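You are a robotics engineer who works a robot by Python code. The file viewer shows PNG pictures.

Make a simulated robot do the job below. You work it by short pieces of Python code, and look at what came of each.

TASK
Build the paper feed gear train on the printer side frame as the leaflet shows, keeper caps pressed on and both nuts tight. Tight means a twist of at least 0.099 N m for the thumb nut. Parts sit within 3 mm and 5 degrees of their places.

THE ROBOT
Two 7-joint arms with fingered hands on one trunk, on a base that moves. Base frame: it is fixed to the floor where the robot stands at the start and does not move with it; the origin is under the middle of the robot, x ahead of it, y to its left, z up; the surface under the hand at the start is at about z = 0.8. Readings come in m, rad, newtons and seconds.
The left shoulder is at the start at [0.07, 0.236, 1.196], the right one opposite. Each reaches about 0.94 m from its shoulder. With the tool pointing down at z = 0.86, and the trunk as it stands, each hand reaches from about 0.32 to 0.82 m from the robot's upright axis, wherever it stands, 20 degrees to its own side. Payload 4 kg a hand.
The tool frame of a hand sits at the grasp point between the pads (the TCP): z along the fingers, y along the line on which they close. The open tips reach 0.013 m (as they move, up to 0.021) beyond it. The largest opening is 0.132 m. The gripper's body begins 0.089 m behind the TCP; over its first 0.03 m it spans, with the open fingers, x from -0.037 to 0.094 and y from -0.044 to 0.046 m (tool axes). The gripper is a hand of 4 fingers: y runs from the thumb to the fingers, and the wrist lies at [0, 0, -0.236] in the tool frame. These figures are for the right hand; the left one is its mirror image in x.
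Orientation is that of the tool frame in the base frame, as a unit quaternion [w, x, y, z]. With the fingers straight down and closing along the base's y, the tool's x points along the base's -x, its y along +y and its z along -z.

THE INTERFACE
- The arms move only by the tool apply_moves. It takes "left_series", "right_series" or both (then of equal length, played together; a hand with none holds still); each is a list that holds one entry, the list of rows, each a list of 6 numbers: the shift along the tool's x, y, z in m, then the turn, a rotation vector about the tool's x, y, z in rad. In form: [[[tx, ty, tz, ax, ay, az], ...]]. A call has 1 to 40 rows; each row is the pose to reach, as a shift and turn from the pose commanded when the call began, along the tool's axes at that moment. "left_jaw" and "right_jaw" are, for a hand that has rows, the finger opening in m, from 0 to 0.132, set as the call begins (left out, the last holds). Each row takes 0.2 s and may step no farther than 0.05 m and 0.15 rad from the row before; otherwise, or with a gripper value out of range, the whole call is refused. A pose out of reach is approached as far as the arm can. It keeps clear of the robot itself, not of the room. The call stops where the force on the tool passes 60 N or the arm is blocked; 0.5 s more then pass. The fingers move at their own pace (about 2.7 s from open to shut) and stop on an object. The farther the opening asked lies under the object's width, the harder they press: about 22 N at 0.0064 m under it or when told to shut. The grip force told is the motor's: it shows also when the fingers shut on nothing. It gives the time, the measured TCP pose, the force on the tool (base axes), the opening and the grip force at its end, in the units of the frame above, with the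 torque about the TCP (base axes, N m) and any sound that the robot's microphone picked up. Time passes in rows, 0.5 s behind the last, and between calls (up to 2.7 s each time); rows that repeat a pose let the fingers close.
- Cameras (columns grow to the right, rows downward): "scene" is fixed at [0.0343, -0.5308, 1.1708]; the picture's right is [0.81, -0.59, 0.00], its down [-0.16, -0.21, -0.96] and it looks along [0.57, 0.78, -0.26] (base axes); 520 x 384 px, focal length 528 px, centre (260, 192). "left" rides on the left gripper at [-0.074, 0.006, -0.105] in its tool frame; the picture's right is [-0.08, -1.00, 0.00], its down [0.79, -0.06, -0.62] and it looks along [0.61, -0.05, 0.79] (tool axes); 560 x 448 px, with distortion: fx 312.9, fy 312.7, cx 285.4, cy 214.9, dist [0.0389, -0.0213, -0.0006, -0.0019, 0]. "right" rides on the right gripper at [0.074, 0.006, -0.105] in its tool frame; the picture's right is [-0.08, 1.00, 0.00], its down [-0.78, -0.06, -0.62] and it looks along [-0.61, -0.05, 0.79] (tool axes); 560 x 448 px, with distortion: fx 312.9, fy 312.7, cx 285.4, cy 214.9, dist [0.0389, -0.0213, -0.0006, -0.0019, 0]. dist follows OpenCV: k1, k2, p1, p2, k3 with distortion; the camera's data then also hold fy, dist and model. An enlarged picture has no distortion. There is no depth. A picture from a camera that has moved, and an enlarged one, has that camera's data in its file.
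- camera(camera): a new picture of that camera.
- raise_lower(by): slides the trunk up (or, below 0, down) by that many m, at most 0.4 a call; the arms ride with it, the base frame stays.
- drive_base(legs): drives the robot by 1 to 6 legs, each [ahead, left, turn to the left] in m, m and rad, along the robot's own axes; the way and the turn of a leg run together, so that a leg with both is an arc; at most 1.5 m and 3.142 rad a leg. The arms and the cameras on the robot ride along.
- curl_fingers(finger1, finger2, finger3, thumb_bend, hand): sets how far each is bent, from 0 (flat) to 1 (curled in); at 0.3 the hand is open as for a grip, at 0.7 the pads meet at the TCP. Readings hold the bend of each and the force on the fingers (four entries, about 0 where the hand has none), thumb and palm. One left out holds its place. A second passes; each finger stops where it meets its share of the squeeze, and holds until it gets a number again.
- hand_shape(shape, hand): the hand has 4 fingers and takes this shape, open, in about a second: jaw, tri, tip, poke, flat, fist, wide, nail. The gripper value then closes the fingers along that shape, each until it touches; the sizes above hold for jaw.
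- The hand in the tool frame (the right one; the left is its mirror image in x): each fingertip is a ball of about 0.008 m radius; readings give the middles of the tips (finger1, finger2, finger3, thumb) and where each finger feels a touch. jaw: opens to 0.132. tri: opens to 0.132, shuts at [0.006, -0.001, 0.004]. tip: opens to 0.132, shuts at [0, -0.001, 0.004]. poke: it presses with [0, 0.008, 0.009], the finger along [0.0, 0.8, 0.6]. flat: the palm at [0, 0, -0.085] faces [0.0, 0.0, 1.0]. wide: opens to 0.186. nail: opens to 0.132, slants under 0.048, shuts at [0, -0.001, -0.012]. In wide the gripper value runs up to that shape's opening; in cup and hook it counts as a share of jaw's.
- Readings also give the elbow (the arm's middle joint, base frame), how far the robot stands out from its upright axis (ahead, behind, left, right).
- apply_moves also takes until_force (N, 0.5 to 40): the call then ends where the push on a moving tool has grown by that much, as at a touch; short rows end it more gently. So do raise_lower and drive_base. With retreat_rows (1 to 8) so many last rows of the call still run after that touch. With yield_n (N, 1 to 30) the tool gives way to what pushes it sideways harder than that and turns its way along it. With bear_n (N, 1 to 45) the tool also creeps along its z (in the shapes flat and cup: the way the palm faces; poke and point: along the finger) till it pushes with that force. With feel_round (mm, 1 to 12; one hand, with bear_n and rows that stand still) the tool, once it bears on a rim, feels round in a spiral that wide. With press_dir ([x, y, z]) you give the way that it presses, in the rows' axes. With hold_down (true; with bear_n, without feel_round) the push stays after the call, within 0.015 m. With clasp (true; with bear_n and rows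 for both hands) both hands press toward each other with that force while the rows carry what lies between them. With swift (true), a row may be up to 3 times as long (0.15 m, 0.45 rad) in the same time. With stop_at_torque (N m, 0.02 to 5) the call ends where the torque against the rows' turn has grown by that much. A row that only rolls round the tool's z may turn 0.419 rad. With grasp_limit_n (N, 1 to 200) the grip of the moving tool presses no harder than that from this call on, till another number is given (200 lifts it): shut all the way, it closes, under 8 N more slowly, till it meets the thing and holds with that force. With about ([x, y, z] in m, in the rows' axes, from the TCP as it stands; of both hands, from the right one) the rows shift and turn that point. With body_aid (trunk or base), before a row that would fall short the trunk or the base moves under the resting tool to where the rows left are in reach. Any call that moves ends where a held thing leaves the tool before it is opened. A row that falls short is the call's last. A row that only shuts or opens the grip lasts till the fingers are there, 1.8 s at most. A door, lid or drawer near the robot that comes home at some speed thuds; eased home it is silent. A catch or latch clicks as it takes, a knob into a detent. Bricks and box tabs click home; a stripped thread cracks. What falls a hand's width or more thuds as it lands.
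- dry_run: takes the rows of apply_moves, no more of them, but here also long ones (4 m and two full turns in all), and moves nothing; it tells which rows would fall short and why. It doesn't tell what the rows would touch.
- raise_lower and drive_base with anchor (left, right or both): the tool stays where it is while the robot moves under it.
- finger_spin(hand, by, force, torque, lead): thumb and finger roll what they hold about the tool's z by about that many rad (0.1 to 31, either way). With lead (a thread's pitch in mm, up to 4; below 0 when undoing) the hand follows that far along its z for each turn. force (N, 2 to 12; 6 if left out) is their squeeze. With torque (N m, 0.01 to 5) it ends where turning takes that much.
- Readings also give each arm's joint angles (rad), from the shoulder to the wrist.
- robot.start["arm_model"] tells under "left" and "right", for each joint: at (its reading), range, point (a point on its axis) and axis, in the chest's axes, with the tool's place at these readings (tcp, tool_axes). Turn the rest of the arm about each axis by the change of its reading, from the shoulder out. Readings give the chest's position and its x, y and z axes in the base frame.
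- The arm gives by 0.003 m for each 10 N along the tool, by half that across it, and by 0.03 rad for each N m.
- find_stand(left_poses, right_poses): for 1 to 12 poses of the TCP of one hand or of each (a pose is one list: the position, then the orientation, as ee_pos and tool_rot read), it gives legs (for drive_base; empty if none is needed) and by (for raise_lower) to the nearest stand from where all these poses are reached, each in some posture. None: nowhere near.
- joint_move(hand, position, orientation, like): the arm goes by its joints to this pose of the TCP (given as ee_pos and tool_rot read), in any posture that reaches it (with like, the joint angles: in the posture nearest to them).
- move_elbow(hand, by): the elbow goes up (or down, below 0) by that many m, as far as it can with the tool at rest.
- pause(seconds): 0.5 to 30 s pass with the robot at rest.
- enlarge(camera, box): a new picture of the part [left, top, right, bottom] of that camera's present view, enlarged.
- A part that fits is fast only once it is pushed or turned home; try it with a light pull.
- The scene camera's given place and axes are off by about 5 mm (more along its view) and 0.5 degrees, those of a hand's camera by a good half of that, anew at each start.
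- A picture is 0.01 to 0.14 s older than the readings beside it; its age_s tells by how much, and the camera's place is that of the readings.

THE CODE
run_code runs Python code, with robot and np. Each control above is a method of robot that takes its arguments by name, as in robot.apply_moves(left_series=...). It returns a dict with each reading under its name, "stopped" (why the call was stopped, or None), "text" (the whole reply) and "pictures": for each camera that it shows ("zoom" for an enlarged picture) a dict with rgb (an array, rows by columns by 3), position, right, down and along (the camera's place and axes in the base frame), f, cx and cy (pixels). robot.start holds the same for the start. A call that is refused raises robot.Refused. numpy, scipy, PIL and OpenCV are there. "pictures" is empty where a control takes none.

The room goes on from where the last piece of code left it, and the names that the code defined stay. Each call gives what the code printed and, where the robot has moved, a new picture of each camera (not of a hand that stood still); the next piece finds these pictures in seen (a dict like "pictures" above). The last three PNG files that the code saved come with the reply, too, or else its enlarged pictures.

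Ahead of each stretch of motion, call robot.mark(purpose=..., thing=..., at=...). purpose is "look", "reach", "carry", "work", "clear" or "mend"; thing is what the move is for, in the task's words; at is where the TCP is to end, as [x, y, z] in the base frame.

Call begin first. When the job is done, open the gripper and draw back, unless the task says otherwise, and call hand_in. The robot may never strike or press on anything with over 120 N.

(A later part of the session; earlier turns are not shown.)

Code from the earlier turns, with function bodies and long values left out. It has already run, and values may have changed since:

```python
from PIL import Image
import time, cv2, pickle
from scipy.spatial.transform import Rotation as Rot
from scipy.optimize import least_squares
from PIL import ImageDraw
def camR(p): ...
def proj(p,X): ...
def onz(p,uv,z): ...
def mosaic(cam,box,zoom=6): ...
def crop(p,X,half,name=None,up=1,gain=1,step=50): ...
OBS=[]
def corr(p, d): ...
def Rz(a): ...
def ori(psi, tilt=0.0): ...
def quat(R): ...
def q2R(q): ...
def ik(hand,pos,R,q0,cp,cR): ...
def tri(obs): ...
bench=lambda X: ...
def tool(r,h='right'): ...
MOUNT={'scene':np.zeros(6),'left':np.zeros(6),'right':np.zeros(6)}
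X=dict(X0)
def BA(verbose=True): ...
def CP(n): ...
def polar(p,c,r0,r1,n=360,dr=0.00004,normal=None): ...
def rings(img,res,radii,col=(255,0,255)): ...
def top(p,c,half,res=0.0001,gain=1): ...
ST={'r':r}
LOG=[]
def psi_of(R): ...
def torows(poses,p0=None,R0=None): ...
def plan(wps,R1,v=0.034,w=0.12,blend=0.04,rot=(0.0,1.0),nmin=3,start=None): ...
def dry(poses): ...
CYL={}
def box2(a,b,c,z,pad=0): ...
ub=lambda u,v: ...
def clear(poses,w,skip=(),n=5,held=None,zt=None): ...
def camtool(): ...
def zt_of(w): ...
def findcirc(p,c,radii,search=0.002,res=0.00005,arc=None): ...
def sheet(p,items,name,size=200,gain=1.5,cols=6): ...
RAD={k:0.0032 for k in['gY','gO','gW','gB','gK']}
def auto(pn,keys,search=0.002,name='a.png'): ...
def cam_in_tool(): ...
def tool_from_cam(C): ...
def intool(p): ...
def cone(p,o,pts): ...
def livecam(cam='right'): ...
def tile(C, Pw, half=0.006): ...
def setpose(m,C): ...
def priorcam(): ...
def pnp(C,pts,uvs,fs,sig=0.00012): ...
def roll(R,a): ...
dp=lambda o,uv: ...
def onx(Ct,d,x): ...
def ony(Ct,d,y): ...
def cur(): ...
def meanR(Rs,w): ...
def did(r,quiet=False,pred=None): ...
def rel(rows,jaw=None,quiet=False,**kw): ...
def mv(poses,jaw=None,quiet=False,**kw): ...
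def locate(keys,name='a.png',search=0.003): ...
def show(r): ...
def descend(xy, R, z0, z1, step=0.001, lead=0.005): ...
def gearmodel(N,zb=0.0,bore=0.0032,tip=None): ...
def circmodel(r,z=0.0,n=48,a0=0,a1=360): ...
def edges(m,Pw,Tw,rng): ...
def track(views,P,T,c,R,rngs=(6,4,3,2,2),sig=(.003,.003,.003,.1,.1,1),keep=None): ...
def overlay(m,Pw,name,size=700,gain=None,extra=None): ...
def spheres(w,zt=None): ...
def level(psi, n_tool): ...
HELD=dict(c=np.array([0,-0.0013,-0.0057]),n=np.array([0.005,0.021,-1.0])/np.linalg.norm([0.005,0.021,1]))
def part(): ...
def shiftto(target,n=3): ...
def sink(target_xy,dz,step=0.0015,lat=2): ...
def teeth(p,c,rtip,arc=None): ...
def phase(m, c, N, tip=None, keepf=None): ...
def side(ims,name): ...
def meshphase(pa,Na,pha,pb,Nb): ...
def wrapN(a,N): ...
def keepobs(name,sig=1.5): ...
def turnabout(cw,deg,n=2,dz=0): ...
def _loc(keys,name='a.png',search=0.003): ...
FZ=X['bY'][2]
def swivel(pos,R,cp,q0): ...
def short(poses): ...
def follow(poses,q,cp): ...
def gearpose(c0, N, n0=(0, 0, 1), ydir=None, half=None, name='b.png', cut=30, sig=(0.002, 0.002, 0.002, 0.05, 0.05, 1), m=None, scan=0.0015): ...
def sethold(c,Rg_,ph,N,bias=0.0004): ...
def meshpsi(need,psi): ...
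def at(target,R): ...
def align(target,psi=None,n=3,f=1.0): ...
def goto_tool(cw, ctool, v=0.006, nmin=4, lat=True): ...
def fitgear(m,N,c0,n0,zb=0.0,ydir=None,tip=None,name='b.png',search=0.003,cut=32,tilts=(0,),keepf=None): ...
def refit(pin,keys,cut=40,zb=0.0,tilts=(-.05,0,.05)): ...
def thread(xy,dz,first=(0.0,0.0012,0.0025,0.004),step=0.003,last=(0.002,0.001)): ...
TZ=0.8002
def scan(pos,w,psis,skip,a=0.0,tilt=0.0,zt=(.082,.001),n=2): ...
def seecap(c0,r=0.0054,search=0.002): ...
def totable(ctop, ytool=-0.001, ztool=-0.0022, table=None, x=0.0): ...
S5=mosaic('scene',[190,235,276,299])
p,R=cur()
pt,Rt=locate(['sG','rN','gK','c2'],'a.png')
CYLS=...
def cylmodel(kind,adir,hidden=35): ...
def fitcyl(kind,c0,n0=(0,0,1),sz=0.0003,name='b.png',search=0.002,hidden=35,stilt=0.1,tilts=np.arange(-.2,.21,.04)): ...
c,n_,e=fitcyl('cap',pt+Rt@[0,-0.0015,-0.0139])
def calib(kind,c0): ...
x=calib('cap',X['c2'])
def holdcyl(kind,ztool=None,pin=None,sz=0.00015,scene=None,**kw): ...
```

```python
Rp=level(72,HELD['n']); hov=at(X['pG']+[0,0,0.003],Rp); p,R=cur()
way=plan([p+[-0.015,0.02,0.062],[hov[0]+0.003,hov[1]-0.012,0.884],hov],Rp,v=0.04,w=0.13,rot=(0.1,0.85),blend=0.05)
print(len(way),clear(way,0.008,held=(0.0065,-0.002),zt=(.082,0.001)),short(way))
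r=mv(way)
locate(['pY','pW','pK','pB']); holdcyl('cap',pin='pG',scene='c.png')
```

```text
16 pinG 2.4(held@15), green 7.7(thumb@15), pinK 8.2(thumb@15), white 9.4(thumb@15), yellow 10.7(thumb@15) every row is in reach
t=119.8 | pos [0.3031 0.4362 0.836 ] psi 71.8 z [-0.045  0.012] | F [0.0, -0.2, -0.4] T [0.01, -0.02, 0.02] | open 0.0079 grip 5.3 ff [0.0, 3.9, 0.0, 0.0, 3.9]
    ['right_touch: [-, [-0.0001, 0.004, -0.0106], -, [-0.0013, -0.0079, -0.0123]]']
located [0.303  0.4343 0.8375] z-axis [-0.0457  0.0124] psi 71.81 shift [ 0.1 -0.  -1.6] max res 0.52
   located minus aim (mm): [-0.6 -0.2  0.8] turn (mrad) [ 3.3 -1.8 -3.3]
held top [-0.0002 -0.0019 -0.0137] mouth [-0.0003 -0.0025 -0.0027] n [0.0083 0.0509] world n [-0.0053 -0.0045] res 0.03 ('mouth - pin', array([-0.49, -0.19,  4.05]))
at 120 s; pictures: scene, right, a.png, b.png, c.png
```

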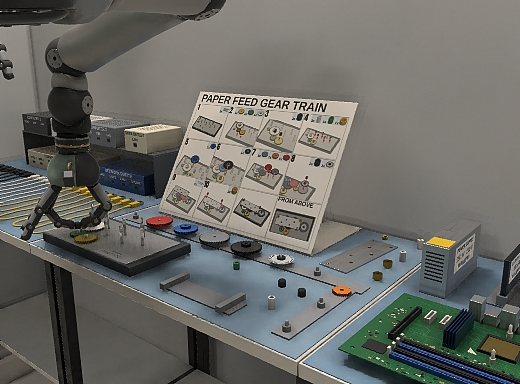

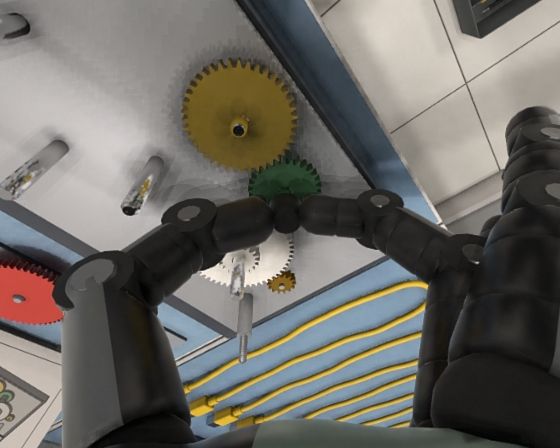

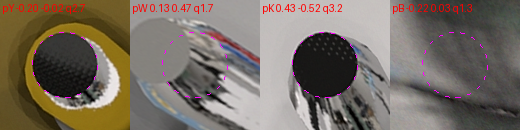

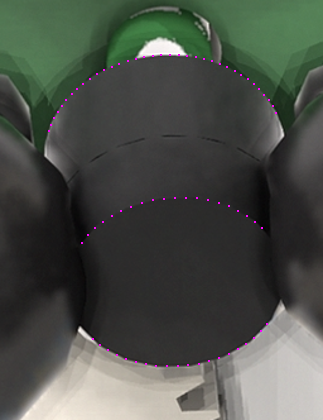

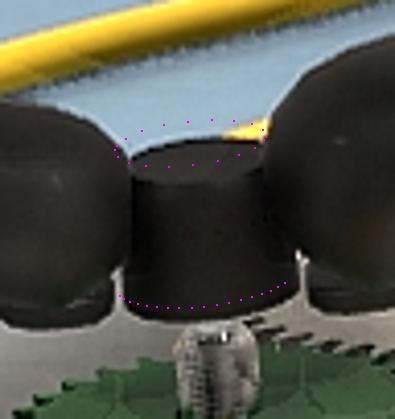

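```python
import itertools
RAD['mot']=0.0015
def hidden(C,Pw,rad):
    p,R=cur(); nm,S=spheres(ST['r']['right_opening'],(.082,.001) if ST['r']['right_gripper_force']>2 else None)
    k=[i for i,n in enumerate(nm) if n in('finger','thumb','spare')]; Cw=p+S[k,:3]@R.T; rr=S[k,3]
    d=Pw-C['position']; L=np.linalg.norm(d); d=d/L; t=(Cw-C['position'])@d; dist=np.linalg.norm(Cw-C['position']-t[:,None]*d,axis=1)
    u,v=proj(C,Pw)
    return bool(((dist<rr+rad*0.7*t/L)&(t<L)).any()) or v>410
def _loc(keys,name='a.png',search=0.003):
    C=priorcam(); T={}
    for k in keys:
        if hidden(C,X[k],np.max(RAD[k])): continue
        m=tile(C,X[k],np.max(RAD[k])+search+0.001)
        if m is not None: T[k]=m
    ks=list(T); nrm=lambda c,Cq:(lambda cc:cc[:2]/cc[2])((c-Cq['position'])@camR(Cq))
    F={k:findcirc(T[k],X[k],RAD[k],search) for k in ks}; best=None
    for sub in itertools.combinations(ks,min(2,len(ks))):
        C2,d,e=pnp(C,[X[k] for k in sub],[nrm(F[k][0],C) for k in sub],None)
        err=np.array([np.linalg.norm(nrm(X[k],C2)-nrm(F[k][0],C))*np.linalg.norm(X[k]-C['position']) for k in ks])
        cost=np.minimum(err/0.0005,1)@np.array([min(F[k][1],3) for k in ks])+0.3*np.linalg.norm(d[:3])/0.001
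        if best is None or cost<best[0]: best=(cost,C2,err)
    good=[k for k,e in zip(ks,best[2]) if e<0.0006] or ks
    Cf=pnp(C,[X[k] for k in good],[nrm(F[k][0],C) for k in good],None)[0]
    F={k:findcirc(setpose(T[k],Cf),X[k],RAD[k],0.0007) for k in ks}; use=list(ks)
    while True:
        C2,d,e=pnp(C,[X[k] for k in use],[nrm(F[k][0],Cf) for k in use],None); w=np.linalg.norm(e,axis=1)
        if w.max()<0.3 or len(use)<=2: break
        use.pop(int(w.argmax()))
    ims=[]
    for k in ks:
        c,q=F[k]; radii=np.atleast_1d(RAD[k]); half=max(radii)*1.5+0.001; res=2*half/110
        t=top(setpose(T[k],Cf),c,half,res); t=np.clip(t*min(4,200/max(20,np.percentile(t,97))),0,255).astype(np.uint8)
        im=Image.fromarray(rings(t,res,radii)); ImageDraw.Draw(im).text((2,2),k+(' %.2f'%w[use.index(k)] if k in use else ' DROPPED'),fill=(255,0,0)); ims.append(np.array(im))
    Image.fromarray(np.hstack(ims)).save(name)
    pt,Rt=tool_from_cam(C2); ST['C']=C2; ST['loc']=(pt,Rt); ST['locobs']=(C,use,[X[k] for k in use],[nrm(F[k][0],Cf) for k in use])
    print('located',pt,'z',Rt[:2,2],'psi %.2f'%psi_of(Rt),use,'shift',(d[:3]*1000).round(1),'max res %.2f'%w.max())
    return pt,Rt
ST['est']=(np.array([0.3031,0.4355,0.8362]),cur()[1])
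locate(['pY','pW','pK','pB','pR','rR','mot']); holdcyl('cap',pin='pG',scene='c.png')
```

```text
located [0.3036 0.4349 0.8357] z [-0.0473  0.011 ] psi 71.80 ['pY', 'pW', 'pK', 'rR', 'mot'] shift [-0.7 -0.2  0.2] max res 0.05
   located minus aim (mm): [ 0.   0.4 -1. ] turn (mrad) [ 1.9 -0.2 -3.4]
held top [-0.0002 -0.0019 -0.0137] mouth [-0.0003 -0.0025 -0.0027] n [0.0087 0.0502] world n [-0.0031 -0.0037] res 0.04 ('mouth - pin', array([0.14, 0.33, 2.2 ]))
at 120 s; pictures: a.png, b.png, c.png
```

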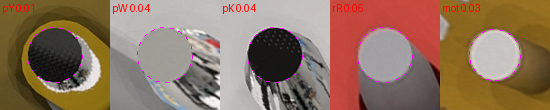

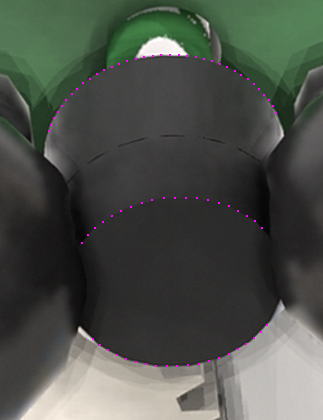

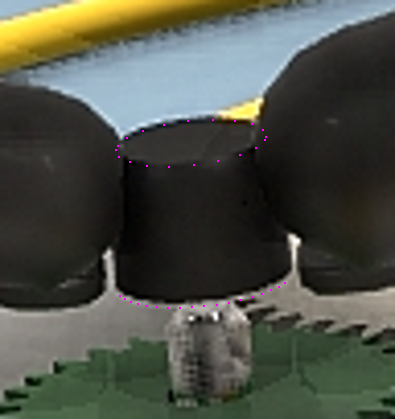

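```python
robot.mark(purpose='work',thing='keeper cap',at=[float(X['pG'][0]),float(X['pG'][1]),0.827])
r=mv(sink(X['pG'][:2],part()[2]-FZ-0.005,step=0.0012,lat=2),until_force=3)
locate(['pY','pW','pK','rR','mot']); holdcyl('cap',pin='pG',scene='c.png',sz=0.0005); print('mouth above gear',(part()[2]-FZ-0.005)*1000)
```

```text
t=121.8 | pos [0.303  0.4349 0.8274] psi 71.8 z [-0.045  0.012] | F [1.0, -1.8, 2.4] T [0.03, -0.01, 0.03] | open 0.0078 grip 5.1 ff [0.1, 3.9, 0.0, 0.0, 5.2]
    ['right_touch: [-, [0.0004, 0.0036, -0.0106], -, [0.0003, -0.0083, -0.0125]]']
located [0.3033 0.4355 0.8273] z [-0.0467  0.0122] psi 71.75 ['pY', 'pW', 'pK', 'rR', 'mot'] shift [-0.   0.7 -0.5] max res 0.09
   located minus aim (mm): [-0.2  0.9  0.4] turn (mrad) [ 1.1 -0.6 -0.9]
held top [ 0.     -0.0021 -0.0142] mouth [ 0.0003 -0.0027 -0.0032] n [-0.025   0.0603] world n [-0.0028  0.0304] res 0.04 ('mouth - pin', array([-0.17,  0.28, -5.69]))
mouth above gear 0.8972515500126387
at 122 s; pictures: scene, right, a.png, b.png, c.png
```

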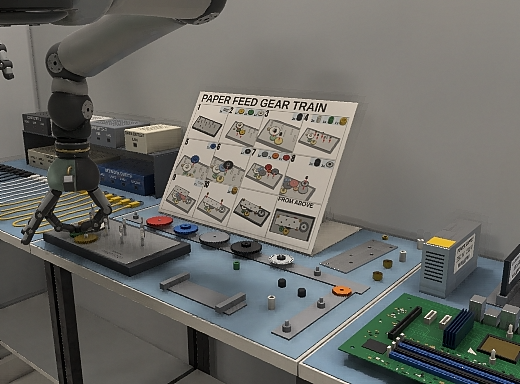

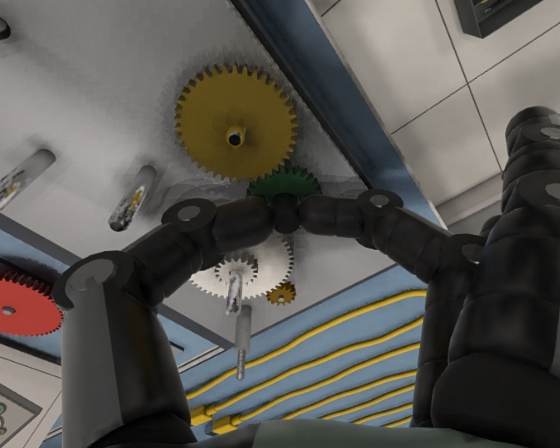

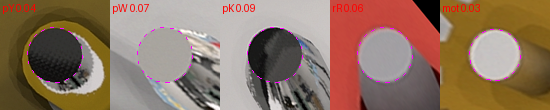

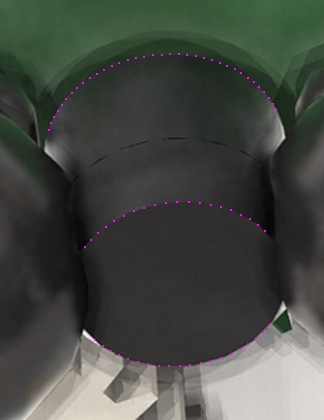

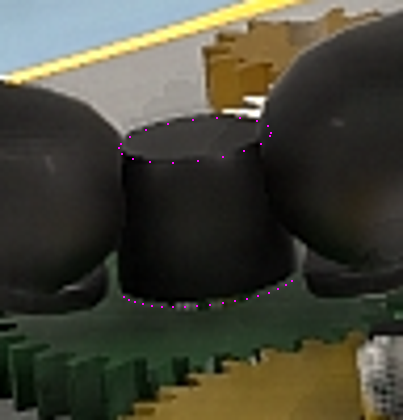

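```python
def captop(pin,z0):
    # height of a cap's top from the side view (scene camera), taking it to stand on the pin's axis
    C=corr(livecam('scene'),MOUNT['scene']); c=np.array([*X[pin][:2],z0]); m=tile(C,c-[0,0,0.005],0.011); P,T=cylmodel('cap',250,0); zs=np.arange(-0.003,0.003,0.0001)
    sc=[np.sqrt(edges(m,c+[0,0,z]+P,T,1)[4]).mean() for z in zs]; z=z0+zs[int(np.argmax(sc))]
    return z,overlay(m,[*c[:2],z]+P[::2],None,380)
z_before,i0=captop('pG',FZ+0.017); print('cap top above frame',(z_before-FZ)*1000)
p,R=cur()
tgt=np.array([*X['pG'][:2],z_before+0.0025])-R@[0,-0.002,-0.0025]
r=mv([(p,R),(p+[0,0,.002],R),(p+[0,0,.007],R),((p+[0,0,.012]+tgt)/2,R),(tgt,R)],jaw=0.016,quiet=True)
r=rel([[0,0,0,0,0,0]]*8,jaw=0.0,grasp_limit_n=15,bear_n=15); print(r['right_fingertips'])
z,i1=captop('pG',FZ+0.017); print('cap top above frame',(z-FZ)*1000); side([i0,i1],'a.png')
S5=mosaic('scene',[40,195,126,259]); crop(CP(S5),X['pG']+[0,0,.01],(220,120),'b.png',2.2,1.4)
```

```text
cap top above frame 17.39999999999997
t=126.9 | pos [0.3038 0.4347 0.8347] psi 71.9 z [-0.042  0.017] | F [3.7, -2.8, 15.8] T [0.01, -0.04, -0.02] | open 0.0001 grip 14.6 ff [0.0, 0.0, 0.1, 0.0, 23.5]
    ['right_mean force: [2.46, -2.48, 11.4]', 'right_touch: [-, -, -, [-0.0006, -0.0042, -0.0063]]', 'heard: snap']
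[[0.0232, 0.085, -0.0008], [0.0001, 0.0047, -0.0119], [-0.0228, 0.0779, 0.0038], [-0.0011, -0.0092, -0.014]]
cap top above frame 16.1
at 127 s; pictures: scene, right, a.png, b.png
```

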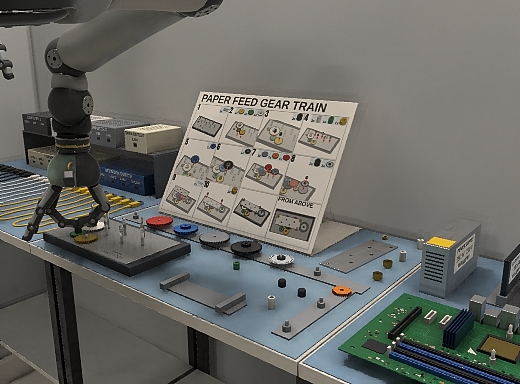

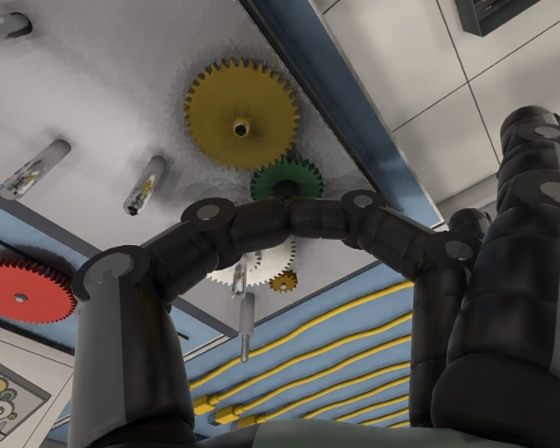

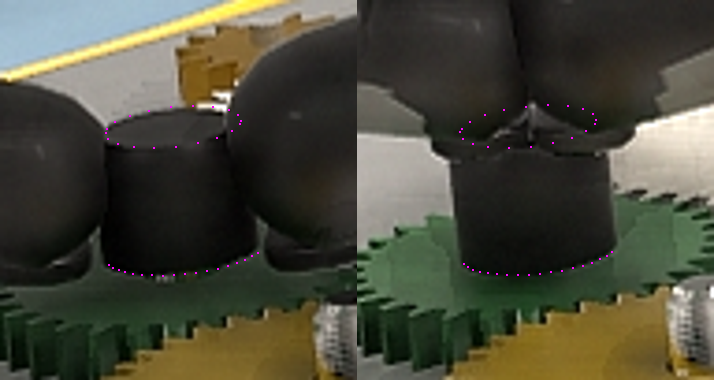

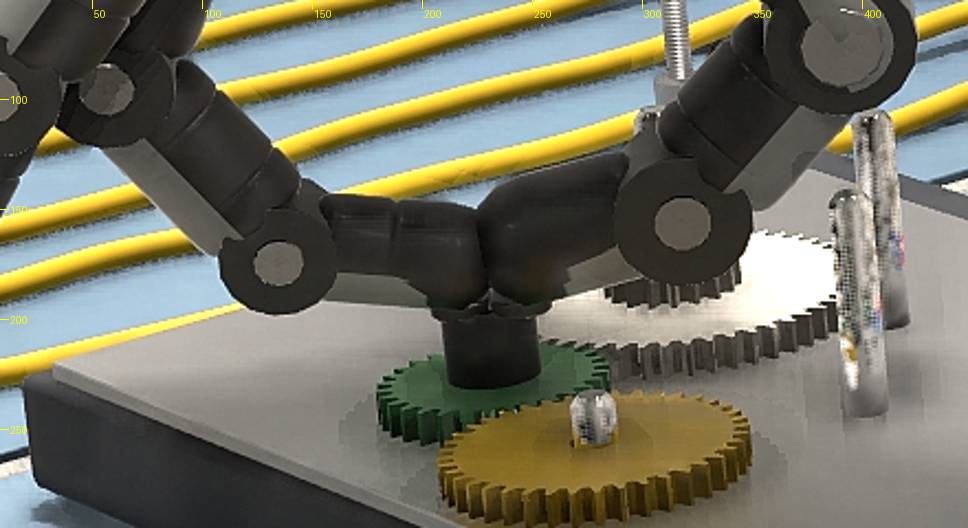

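```python
p,R=cur()
r=mv([(p+[0,0,.003],R),(p+[0,0,.006],R),(p+[0,0,.006],R),(p+[0,0,.003],R),(p-[0,0,.002],R),(p-[0,0,.0045],R)],jaw=0.02,grasp_limit_n=200)
pt,Rt=locate(['pY','pW','pK','rR','mot']); print('cap top in tool',Rt.T@(np.array([*X['pG'][:2],FZ+0.016])-pt))
r=rel([[0,0,0,0,0,0]]*4,jaw=0.0,grasp_limit_n=5)
r=rel([[0,0,-z,0,0,0] for z in(.0005,.001,.0015,.002,.0025)],until_force=2.0)
z,i1=captop('pG',FZ+0.017); print('cap top above frame',(z-FZ)*1000); i1.save('b.png')
```

```text
t=129.2 | pos [0.3033 0.4357 0.8261] psi 71.8 z [-0.045  0.014] | F [0.0, 0.2, 0.7] T [-0.03, -0.01, -0.01] | open 0.0205 grip 0.1 ff [0.1, 0.0, 0.1, 0.0, 1.4]
    ['right_touch: [-, -, -, [-0.001, -0.0155, -0.0034]]']
located [0.3034 0.4346 0.8262] z [-0.0468  0.0124] psi 71.81 ['pY', 'pW', 'pK', 'rR', 'mot'] shift [ 0.2 -0.6  1.3] max res 0.06
   located minus aim (mm): [-0.4 -0.1 -4. ] turn (mrad) [-4.4  5.1 -1.9]
cap top in tool [-0.0003 -0.002  -0.0144]
t=130.8 | pos [0.3036 0.4353 0.8259] psi 71.8 z [-0.044  0.013] | F [0.0, -0.5, 1.0] T [-0.01, -0.04, 0.01] | open 0.009 grip 5.0 ff [0.0, 3.9, 0.0, 0.0, 6.0]
    ['right_mean force: [0.7, -0.27, 1.87]', 'right_touch: [-, [-0.0004, 0.0051, -0.0113], -, [0.0, -0.011, -0.0102]]']
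t=132.1 | pos [0.3036 0.4355 0.8266] psi 71.8 z [-0.047  0.013] | F [-0.2, -1.1, 0.5] T [0.0, 0.01, -0.04] | open 0.0086 grip 4.8 ff [0.0, 3.6, 0.0, 0.0, 3.9]
    ['right_touch: [-, [-0.0002, 0.0052, -0.0108], -, [0.0002, -0.0086, -0.0129]]', "stopped in row 4 (right hand): the force on the tool changed by as much as was asked; the commanded pose now lies on the row's line, as far along as the tool got"]
cap top above frame 16.1
at 132 s; pictures: scene, right, a.png, b.png
```

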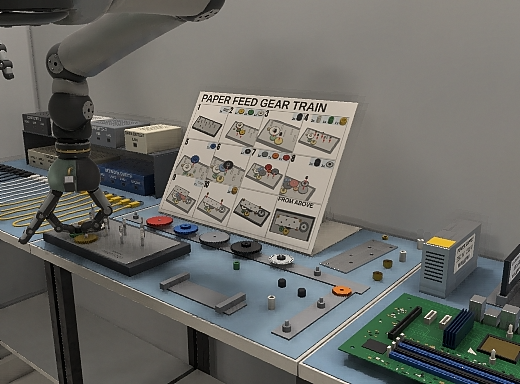

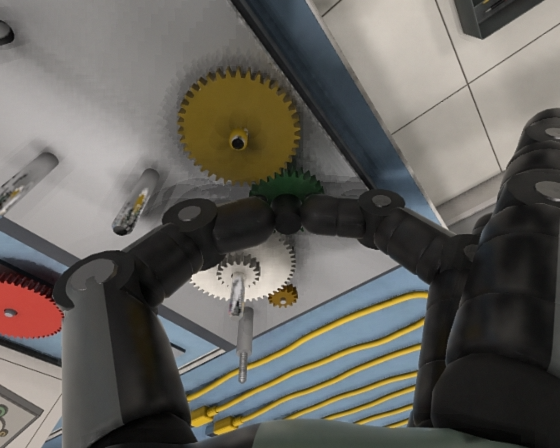

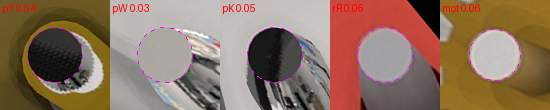

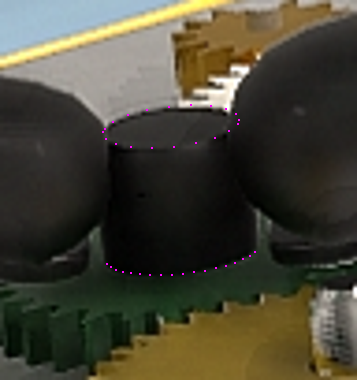

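```python
r=rel([[0,0,-z,0,0,0] for z in(.0005,.001,.0015,.002)],until_force=2.0)
z,i1=captop('pG',FZ+0.017); print('cap top above frame',(z-FZ)*1000); i1.save('b.png')
pt,Rt=locate(['pY','pW','pK','rR','mot'])
print('c2'); scan([*X['c2'][:2],TZ-0.002],0.025,range(0,131,10),['c2'],-0.035,zt=(.092,-.004))
```

```text
t=133.3 | pos [0.3038 0.4348 0.8274] psi 71.8 z [-0.047  0.013] | F [0.5, -0.8, -1.3] T [0.03, 0.01, -0.01] | open 0.0085 grip 4.9 ff [0.0, 3.2, 0.1, 0.1, 3.9]
    ['right_touch: [-, [0.0002, 0.0053, -0.0115], -, [-0.0001, -0.008, -0.0116]]']
cap top above frame 16.1
located [0.3037 0.4344 0.827 ] z [-0.0471  0.0122] psi 71.76 ['pY', 'pW', 'pK', 'rR', 'mot'] shift [ 0.1 -0.4 -0.7] max res 0.08
   located minus aim (mm): [ 0.  -1.1 -1.6] turn (mrad) [-1.   0.5 -0.1]
c2
  0: sG -8.0(spare@0), c3 -7.9(thumb@0)
  10: c3 -7.6(thumb@0), sG 5.9(spare@0)
  20: c3 -4.6(thumb@0), sG -3.5(spare@0)
  30: sG -5.1(spare@0), c3 1.7(thumb@0)
  40: c3 8.2(thumb@0), sG 8.4(spare@0)
  50: strip3 4.4(spare@0), c3 14.4(thumb@0)
  60: strip3 -3.2(spare@0), bar2 9.0(spare@0)
  70: strip3 -5.9(spare@0), bar2 -3.7(spare@0)
  80: bar2 -12.7(spare@0), strip3 -5.9(spare@0)
  90: strip3 -5.7(spare@0), bar2 1.5(spare@0)
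  100: strip3 -5.9(spare@0), bar2 -1.8(spare@0)
  110: bar2 -10.6(spare@0), strip3 -5.9(spare@0)
  120: strip3 -4.3(spare@0), sW1 -3.1(spare@0)
  130: strip2 4.3(spare@0), strip1 4.9(thumb@0)
at 133 s; pictures: scene, b.png, a.png
```

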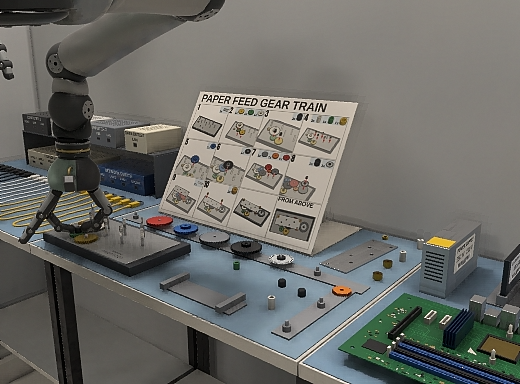

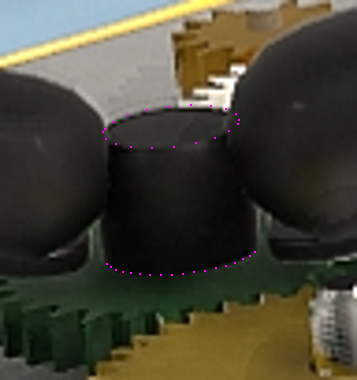

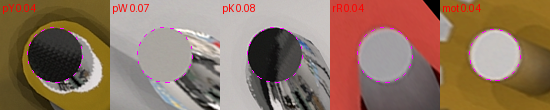

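```python
CYL['capG']=[*X['pG'][:2],.0065,FZ+.016]
c2=X['c2']; p,R=cur(); Rg=roll(ori(45),-0.045)
robot.mark(purpose='clear',thing='keeper cap',at=[float(p[0]),float(p[1]),0.88])
robot.mark(purpose='reach',thing='second keeper cap',at=[float(c2[0]),float(c2[1]),0.799])
way=[(p,R)]+plan([p+[0,0,0.056],[c2[0]-0.02,c2[1]+0.03,0.88],[c2[0],c2[1],0.814]],Rg,v=0.042,w=0.13,rot=(0.15,0.85),blend=0.05)
print(len(way),clear(way,0.023,skip=['green','capG','frame','framebase'],zt=(.082,0.001)),short(way))
r=mv(way,jaw=0.023,grasp_limit_n=200)
pt,Rt=locate(['c2','sG','rN','r1','c3','gK','hW'],'a.png'); keepobs('R10'); print('cap in tool',Rt.T@(c2-pt))
```

```text
20 white -0.0(thumb@0), pinK 2.8(thumb@0), yellow 3.8(thumb@0), pinG 7.9(thumb@0), pinB 8.0(thumb@0) every row is in reach
t=139.4 | pos [0.5143 0.0726 0.8177] psi 45.2 z [-0.028  0.032] | F [0.7, -0.1, -0.4] T [0.0, -0.01, -0.01] | open 0.0219 grip 0.1 ff [0.0, 0.0, 0.0, 0.0, 0.0]
located [0.5142 0.0728 0.8171] z [-0.0287  0.0309] psi 45.23 ['rN', 'c3'] shift [-0.   1.  -0.3] max res 0.03
   located minus aim (mm): [1.8 0.6 3.1] turn (mrad) [-0.8 -3.2  3.9]
cap in tool [0.0017 0.0006 0.0056]
at 139 s; pictures: scene, right, a.png
```

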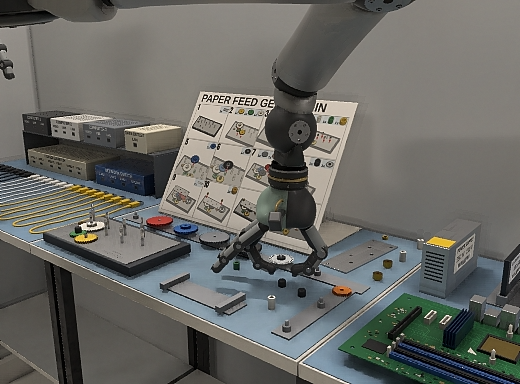

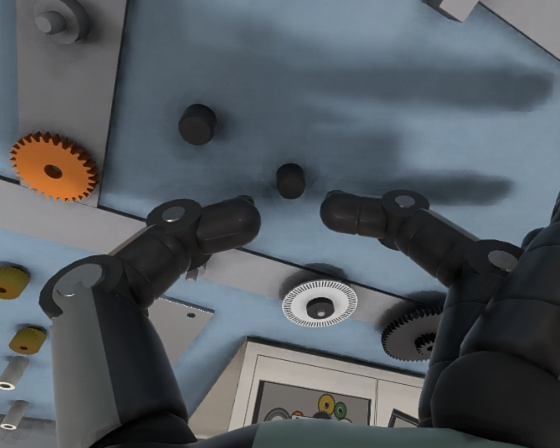

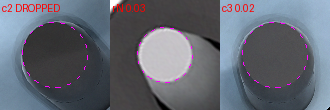

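```python
OBS[:]=[o for o in OBS if o[0]!='R10']
pt,Rt=locate(['gO','r2','rN','h1','sW2','sW3','gK','n1'],'a.png'); keepobs('R10')
def standing(kind,k,name='b.png'):
    K=CYLS[kind]; c,n_,e=fitcyl(kind,[*X[k][:2],TZ+K['H']+0.0002],sz=0.00005,stilt=0.0005,tilts=[0],hidden=0,name=name); print(k,'at',c,'moved',((c-X[k])*1000).round(1),'res %.2f'%e); return c
c2=standing('cap','c2'); print('in tool',Rt.T@(c2-pt))
```

```text
located [0.5144 0.0728 0.8172] z [-0.0295  0.0301] psi 45.19 ['gO', 'r2', 'rN', 'h1', 'sW2'] shift [0.1 0.4 0.1] max res 0.17
   located minus aim (mm): [1.9 0.6 3.2] turn (mrad) [-1.6 -2.5  3.4]
c2 at [0.5126 0.0719 0.8114] moved [ 0.1 -0.3 -0.2] res 0.12
in tool [0.0019 0.0004 0.0058]
at 139 s; pictures: a.png, b.png
```

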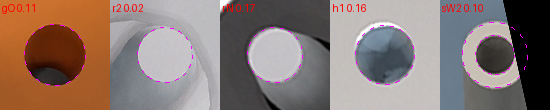

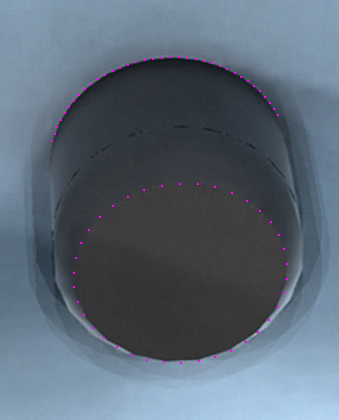

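```python
def pickcyl(kind,k,c,keys,carry,thing,ztool=-0.0025,table=None,lift=0.025,grip=5,ytool=-0.0012,lo=0.003):
    K=CYLS[kind]; table=TZ if table is None else table
    r=mv(totable(c,ytool=ytool,table=table),until_force=2.5)
    pt,Rt=locate(keys); X[k]=c; cc=standing(kind,k,None); d=Rt.T@(np.array([cc[0],cc[1],table+0.008])-pt); print('axis in tool',d,'table',pt[2]-table)
    if abs(d[0])>0.0016 or abs(d[1]-ytool)>0.003 or pt[2]-table>0.0: print('NOT closing'); return False
    zt=(Rt.T@(cc-pt))[2]
    r=rel([[d[0]*0.7,0,0,0,0,0]]*4,jaw=0.0,grasp_limit_n=grip)
    if not lo<r['right_opening']<2*K['r']+0.001: print('NOT lifting'); return False
    robot.mark(purpose='carry',thing=thing,at=list(map(float,carry)))
    p,R=cur(); r=mv([(p+[0,0,z*lift],R) for z in (0.08,0.28,0.56,0.84,1)])
    locate(keys); holdcyl(kind,zt+0.0005,scene='c.png'); CYL.pop(k,None); return True
pickcyl('cap','c2',c2,['gO','r2','rN','h1','gK'],X['pY'],'second keeper cap')
```

```text
t=142.4 | pos [0.5116 0.0743 0.798 ] psi 45.3 z [-0.029  0.029] | F [0.7, -0.2, 2.4] T [0.0, -0.03, 0.03] | open 0.0215 grip 0.0 ff [0.0, 0.0, 0.0, 0.0, 2.3]
    ['right_touch: [-, -, -, [0.0004, -0.0205, -0.0041]]']
located [0.5113 0.0727 0.7969] z [-0.029   0.0284] psi 45.23 ['gO', 'rN'] shift [-0.2 -0.5  0.1] max res 0.01
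   located minus aim (mm): [-0.2 -0.2  0.9] turn (mrad) [-1.7 -0.5  0.7]
c2 at [0.5128 0.0722 0.8107] moved [ 0.2  0.3 -0.7] res 0.06
axis in tool [-0.0007 -0.001  -0.0113] table -0.0032540574358963514
t=144.5 | pos [0.5113 0.0748 0.798 ] psi 45.2 z [-0.036  0.035] | F [-1.5, 0.7, 5.4] T [0.26, 0.25, 0.06] | open 0.0082 grip 4.9 ff [1.6, 3.5, 2.5, 0.0, 3.7]
    ['right_mean force: [-0.25, 0.4, 3.25]', 'right_touch: [[0.0228, 0.093, 0.0018], [-0.0007, 0.0035, -0.011], [-0.0224, 0.0926, 0.0022], [-0.0023, -0.0091, -0.0118]]']
t=145.9 | pos [0.5101 0.0734 0.82  ] psi 45.2 z [-0.029  0.029] | F [-0.3, 0.4, -0.3] T [-0.01, -0.02, 0.03] | open 0.0077 grip 3.4 ff [0.0, 3.1, 0.0, 0.0, 2.9]
    ['right_touch: [-, [-0.0009, 0.0034, -0.0099], -, [-0.0018, -0.0079, -0.0118]]']
located [0.5105 0.0729 0.8202] z [-0.0306  0.0288] psi 45.17 ['gO', 'r2', 'rN'] shift [-0.  -0.8  0.5] max res 0.05
   located minus aim (mm): [-1.  -0.8 -2.2] turn (mrad) [-4.4 -3.7 -0.4]
held top [-0.0022 -0.0018 -0.0134] mouth [-0.0022 -0.0029 -0.0024] n [-0.0029  0.1072] world n [-0.0435  0.049 ] res 0.03
at 146 s; pictures: scene, right, a.png, b.png, c.png
```

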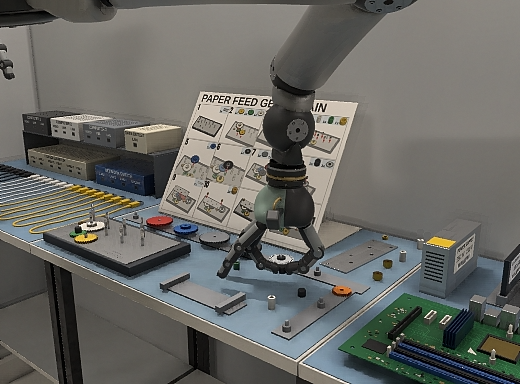

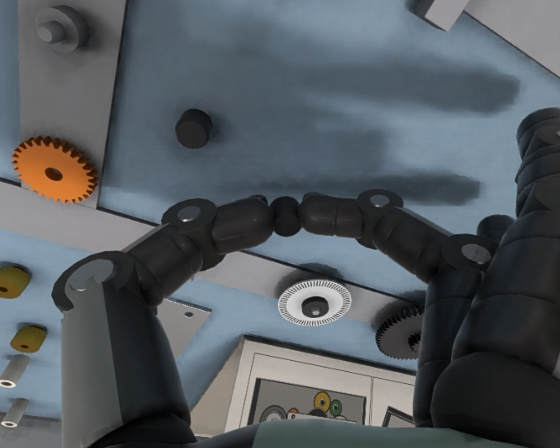

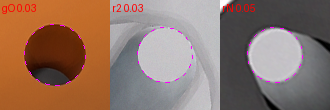

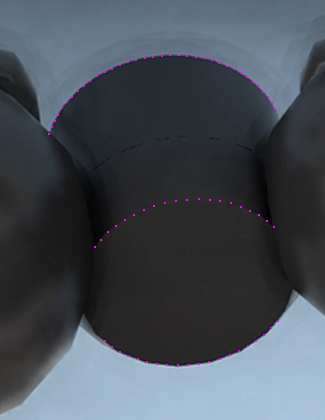

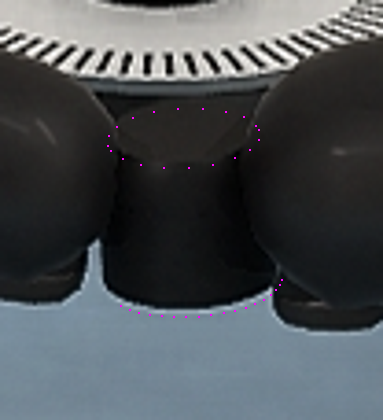

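```python
e0=cur(); r=did(robot.pause(seconds=0.6)); ST['est']=e0
locate(['gO','r2','rN']); holdcyl('cap',scene='c.png')
```

```text
t=146.5 | pos [0.5103 0.0734 0.8198] psi 45.2 z [-0.029  0.029] | F [0.2, 0.2, -0.4] T [-0.01, 0.04, 0.03] | open 0.0077 grip 2.7 ff [0.0, 3.2, 0.1, 0.0, 3.0]
    ['right_mean force: [-0.01, -0.13, 0.31]', 'right_touch: [-, [-0.0011, 0.004, -0.0096], -, [-0.0023, -0.0071, -0.0126]]']
located [0.5108 0.0729 0.8202] z [-0.0301  0.0284] psi 45.16 ['gO', 'r2', 'rN'] shift [ 0.  -0.1  0.3] max res 0.04
held top [-0.0021 -0.0017 -0.0135] mouth [-0.0021 -0.0029 -0.0026] n [0.0002 0.1084] world n [-0.047   0.0479] res 0.01
at 147 s; pictures: scene, a.png, b.png, c.png
```

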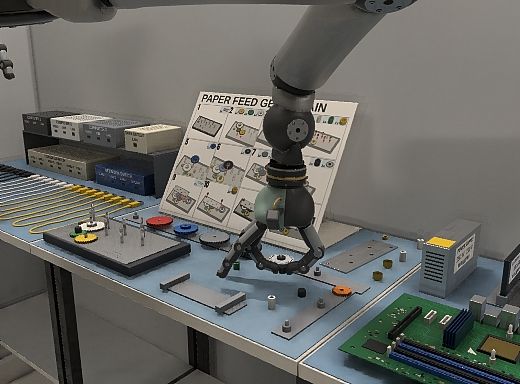

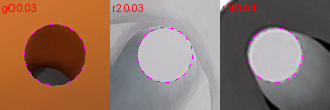

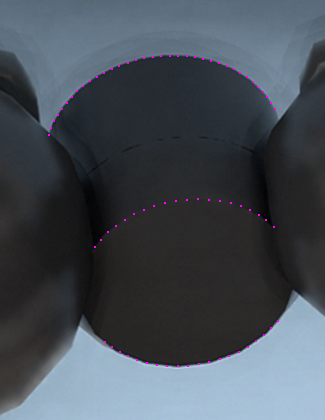

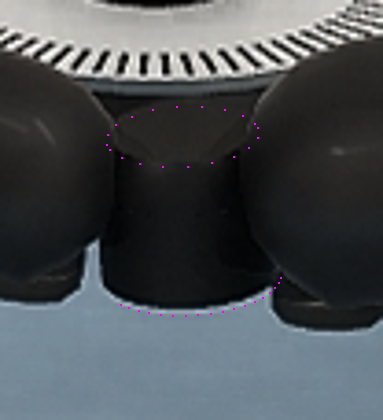

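```python
def scenez(kind,pin=None,name='c.png',rng=0.002):
    pt,Rt=cur(); K=CYLS[kind]; c=pt+Rt@HELD['top']; n_=Rt@HELD['n']; C=corr(livecam('scene'),MOUNT['scene']); m=tile(C,c-n_*K['H']/2,0.012)
    R=Rot.align_vectors([n_],[[0,0,1]])[0].as_matrix(); P,T=cylmodel(kind,250,30); P,T=P@R.T,T@R.T
    d=ST['C']['position']-c; d/=np.linalg.norm(d); ss=np.arange(-rng,rng,0.0001)
    sc=np.array([np.sqrt(edges(m,c+d*s+P,T,1)[4]).mean() for s in ss]); s=ss[int(np.argmax(cv2.blur(sc[None],(3,1))[0]))]
    HELD['top']=HELD['top']+Rt.T@d*s; HELD['c']=HELD['top']-HELD['n']*K['H']
    overlay(m,c+d*s+P[::2],name,380); print('along the ray %.1f mm'%(s*1000),'top',HELD['top'],'' if pin is None else ('mouth - pin',((part()-X[pin])*1000).round(2)))
Rp=level(60,HELD['n']); hov=at(X['pY']+[0,0,0.003],Rp); p,R=cur()
print(clear([(at([*X['pY'][:2],FZ+0.006],Rp),Rp)],0.016,skip=['pinY'],zt=(.082,.001)))
way=plan([p+[-0.015,0.02,0.064],[hov[0]+0.003,hov[1]-0.012,0.884],hov],Rp,v=0.035,w=0.13,rot=(0.1,0.85),blend=0.05)
print(len(way),clear(way,0.008,held=(0.0065,-0.002),zt=(.082,0.001)),short(way))
r=mv(way)
PINS=['pW','pK','pB','pO','pR','pE','p2','mot','rR','gB']
locate(PINS); holdcyl('cap',pin='pY'); scenez('cap','pY')
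```

```text
yellow -2.3(thumb@0), frame 2.8(thumb@0), framebase 4.8(thumb@0), pinK 9.0(thumb@0), green 9.1(finger@0)
21 pinY 2.2(held@20), yellow 6.7(thumb@20), pinK 8.9(thumb@20), frame 11.9(thumb@20), framebase 13.9(thumb@20) every row is in reach
t=151.8 | pos [0.3037 0.3999 0.8387] psi 59.8 z [-0.088  0.057] | F [0.2, -1.0, 0.6] T [0.01, -0.01, -0.03] | open 0.0077 grip 2.7 ff [0.0, 2.6, 0.0, 0.0, 2.5]
    ['right_touch: [-, [-0.002, 0.0043, -0.0095], -, [-0.0024, -0.0081, -0.0119]]']
located [0.304  0.3992 0.8376] z [-0.0912  0.0563] psi 59.95 ['pW', 'pB', 'pO', 'mot'] shift [ 0.5 -0.5  0.2] max res 0.06
   located minus aim (mm): [-1.3  0.2  0.8] turn (mrad) [ 2.2 -2.7 -1.3]
held top [-0.0024 -0.0013 -0.0135] mouth [-0.0023 -0.0031 -0.0026] n [-0.0058  0.1591] world n [-0.044   0.0287] res 0.04 ('mouth - pin', array([-1.05,  0.31,  3.79]))
along the ray 0.6 mm top [-0.002  -0.0013 -0.0139] ('mouth - pin', array([-1.22, -0.04,  4.24]))
at 152 s; pictures: scene, right, a.png, b.png, c.png
```

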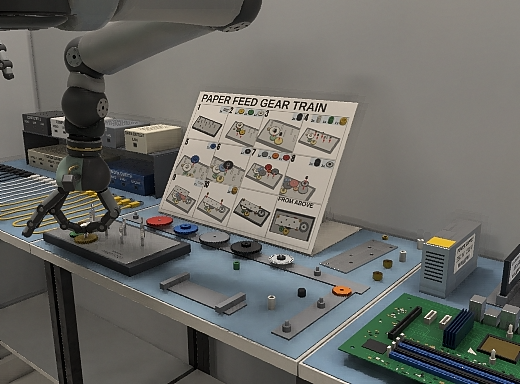

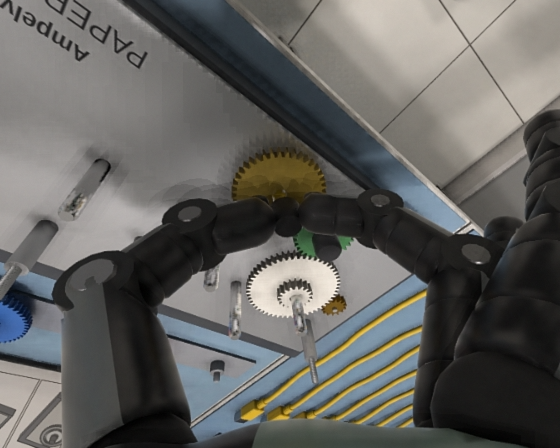

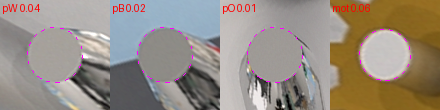

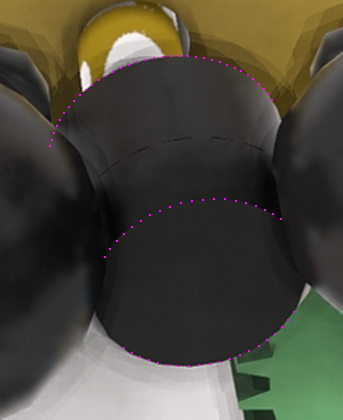

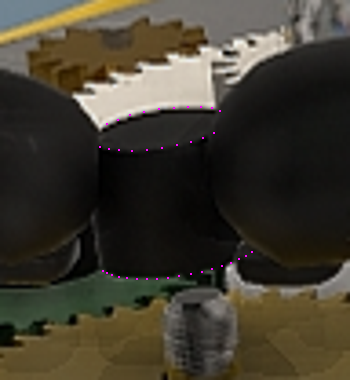

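```python
r=mv(align(X['pY']+[0.0001,-0.0001,0.001],f=0.5))
locate(PINS); holdcyl('cap',pin='pY'); scenez('cap','pY')
```

```text
t=152.5 | pos [0.3064 0.398  0.8352] psi 60.0 z [-0.11   0.068] | F [0.4, 0.1, -0.8] T [0.01, 0.02, 0.01] | open 0.0077 grip 2.9 ff [0.0, 2.7, 0.1, 0.0, 2.4]
    ['right_touch: [-, [-0.0019, 0.0045, -0.0089], -, [-0.0018, -0.0077, -0.012]]']
located [0.3067 0.3981 0.8347] z [-0.1102  0.0678] psi 60.00 ['pW', 'pK', 'pB', 'pO', 'mot'] shift [-0.2  0.6 -0.4] max res 0.05
   located minus aim (mm): [ 1.4 -1.   0.3] turn (mrad) [-2.7 -2.9  0.8]
held top [-0.0023 -0.0013 -0.0136] mouth [-0.0022 -0.0032 -0.0028] n [-0.0063  0.1742] world n [-0.0379  0.0251] res 0.12 ('mouth - pin', array([ 1.74, -0.89,  1.02]))
along the ray 0.3 mm top [-0.0021 -0.0013 -0.0139] ('mouth - pin', array([ 1.66, -1.07,  1.25]))
at 153 s; pictures: scene, right, a.png, b.png, c.png
```

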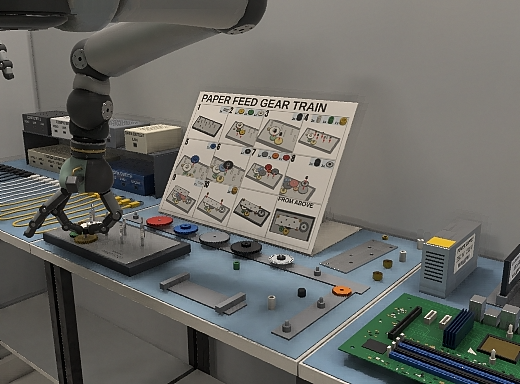

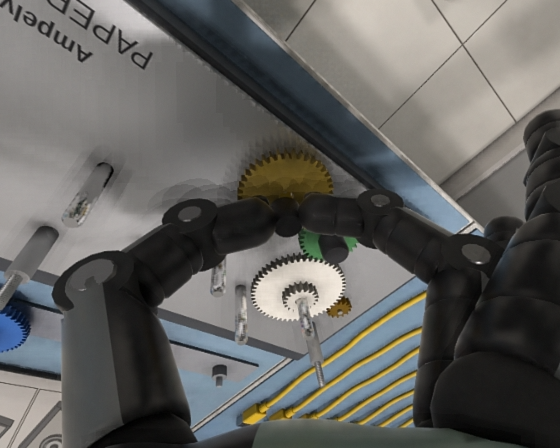

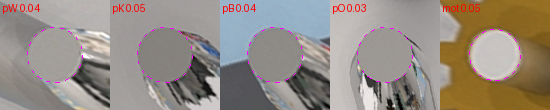

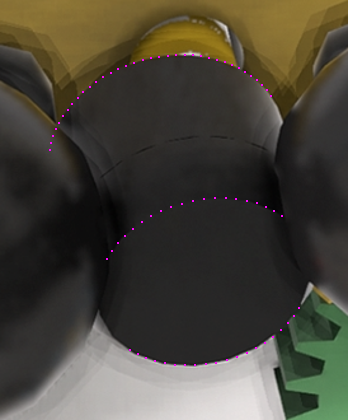

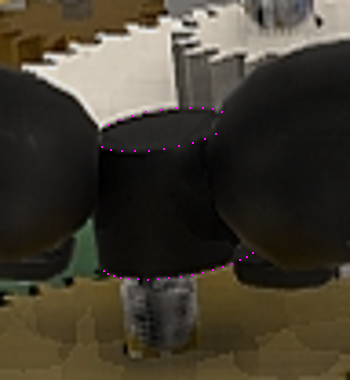

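```python
HIST=[]
_loc2=locate
def locate(keys,name='a.png',search=0.003):
    pt,Rt=_loc2(keys,name,search)
    HIST.append(dict(i=len(LOG)-1,q=np.array(ST['r']['right_joint angles']),p=pt,R=Rt,pred=ST.get('pred'),cp=ST['r']['chest position'])); return pt,Rt
locate(PINS)
r=mv(shiftto(X['pY']+[0.0002,-0.0001,0.0006],n=2))
locate(PINS); holdcyl('cap',pin='pY'); scenez('cap','pY')
print(np.array([L['right_joint angles'] for L in LOG[-6:]]))
```

```text
located [0.3067 0.3981 0.8347] z [-0.11    0.0678] psi 60.01 ['pW', 'pK', 'pB', 'pO', 'mot'] shift [ 0.3  0.5 -0.4] max res 0.06
   located minus aim (mm): [ 1.4 -1.   0.3] turn (mrad) [-2.6 -3.1  1. ]
t=153.2 | pos [0.3052 0.3991 0.8328] psi 59.9 z [-0.113  0.068] | F [-0.5, 0.4, 1.1] T [-0.01, 0.0, 0.01] | open 0.0077 grip 3.1 ff [0.0, 2.6, 0.1, 0.0, 2.5]
    ['right_touch: [-, [-0.0016, 0.0041, -0.0099], -, [-0.0028, -0.0078, -0.0115]]']
located [0.306  0.3993 0.834 ] z [-0.1122  0.0682] psi 59.96 ['pW', 'pK', 'pB', 'pO', 'mot'] shift [ 0.   0.1 -0.4] max res 0.05
   located minus aim (mm): [ 0.8  0.2 -0.1] turn (mrad) [ 0.2  2.2 -0.8]
held top [-0.0023 -0.0013 -0.0137] mouth [-0.0022 -0.0032 -0.0028] n [-0.0065  0.172 ] world n [-0.0339  0.0239] res 0.17 ('mouth - pin', array([1.06, 0.27, 0.31]))
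along the ray 0.6 mm top [-0.0019 -0.0013 -0.0141] ('mouth - pin', array([ 0.9 , -0.09,  0.77]))
[[ 1.667  1.176 -2.155  1.958 -1.07  -0.103  0.442]
 [ 1.712  1.199 -2.129  2.002 -1.14  -0.091  0.468]
 [ 1.712  1.199 -2.129  2.    -1.14  -0.091  0.468]
 [ 1.599  0.213 -1.902  1.932 -1.155 -0.051  1.145]
 [ 1.588  0.236 -1.902  1.927 -1.136 -0.047  1.115]
 [ 1.587  0.23  -1.902  1.923 -1.136 -0.047  1.117]]
at 153 s; pictures: scene, a.png, b.png, c.png
```

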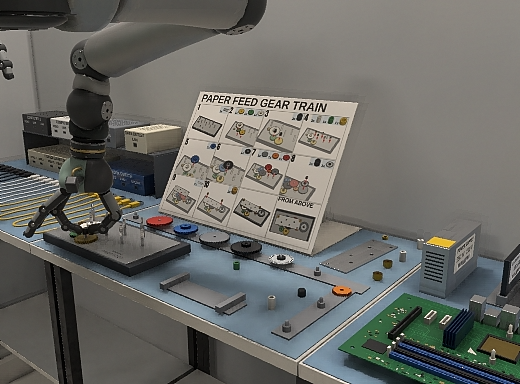

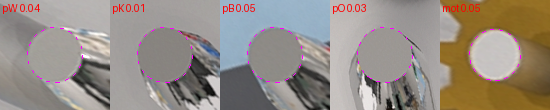

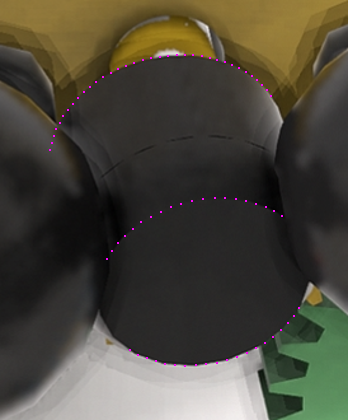

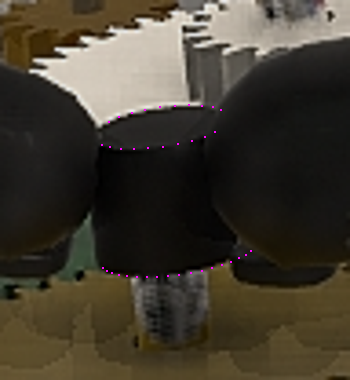

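```python
robot.mark(purpose='work',thing='second keeper cap',at=[float(X['pY'][0]),float(X['pY'][1]),0.827])
r=mv(thread(X['pY'][:2]+[0.0001,-0.0003],part()[2]-FZ-0.0064,first=(0.0003,0.001,0.002),step=0.0012,last=(0.001,)),until_force=2.5)
locate(PINS); holdcyl('cap',pin='pY'); scenez('cap','pY'); print('mouth above gear',(part()[2]-FZ-0.005)*1000)
```

```text
t=155.1 | pos [0.3039 0.3993 0.8277] psi 59.9 z [-0.111  0.069] | F [0.5, -0.4, -0.2] T [0.04, 0.01, 0.0] | open 0.0082 grip 3.4 ff [0.0, 2.5, 0.0, 0.0, 3.5]
    ['right_touch: [-, [-0.002, 0.0035, -0.0117], -, [-0.0018, -0.0088, -0.0112]]']
located [0.3047 0.3994 0.8281] z [-0.1115  0.0689] psi 59.95 ['pW', 'pK', 'pB', 'pO', 'mot'] shift [-0.1  0.3 -0.2] max res 0.07
   located minus aim (mm): [-0.6  0.3  0.1] turn (mrad) [ 0.7 -0.6 -0.2]
held top [-0.0023 -0.0021 -0.0141] mouth [-0.002  -0.0034 -0.0031] n [-0.0291  0.1164] world n [0.0254 0.0146] res 0.34 ('mouth - pin', array([-0.25,  0.08, -5.32]))
along the ray 0.8 mm top [-0.0018 -0.002  -0.0147] ('mouth - pin', array([-0.47, -0.39, -4.72]))
mouth above gear 1.8744906999459454
at 155 s; pictures: scene, right, a.png, b.png, c.png
```

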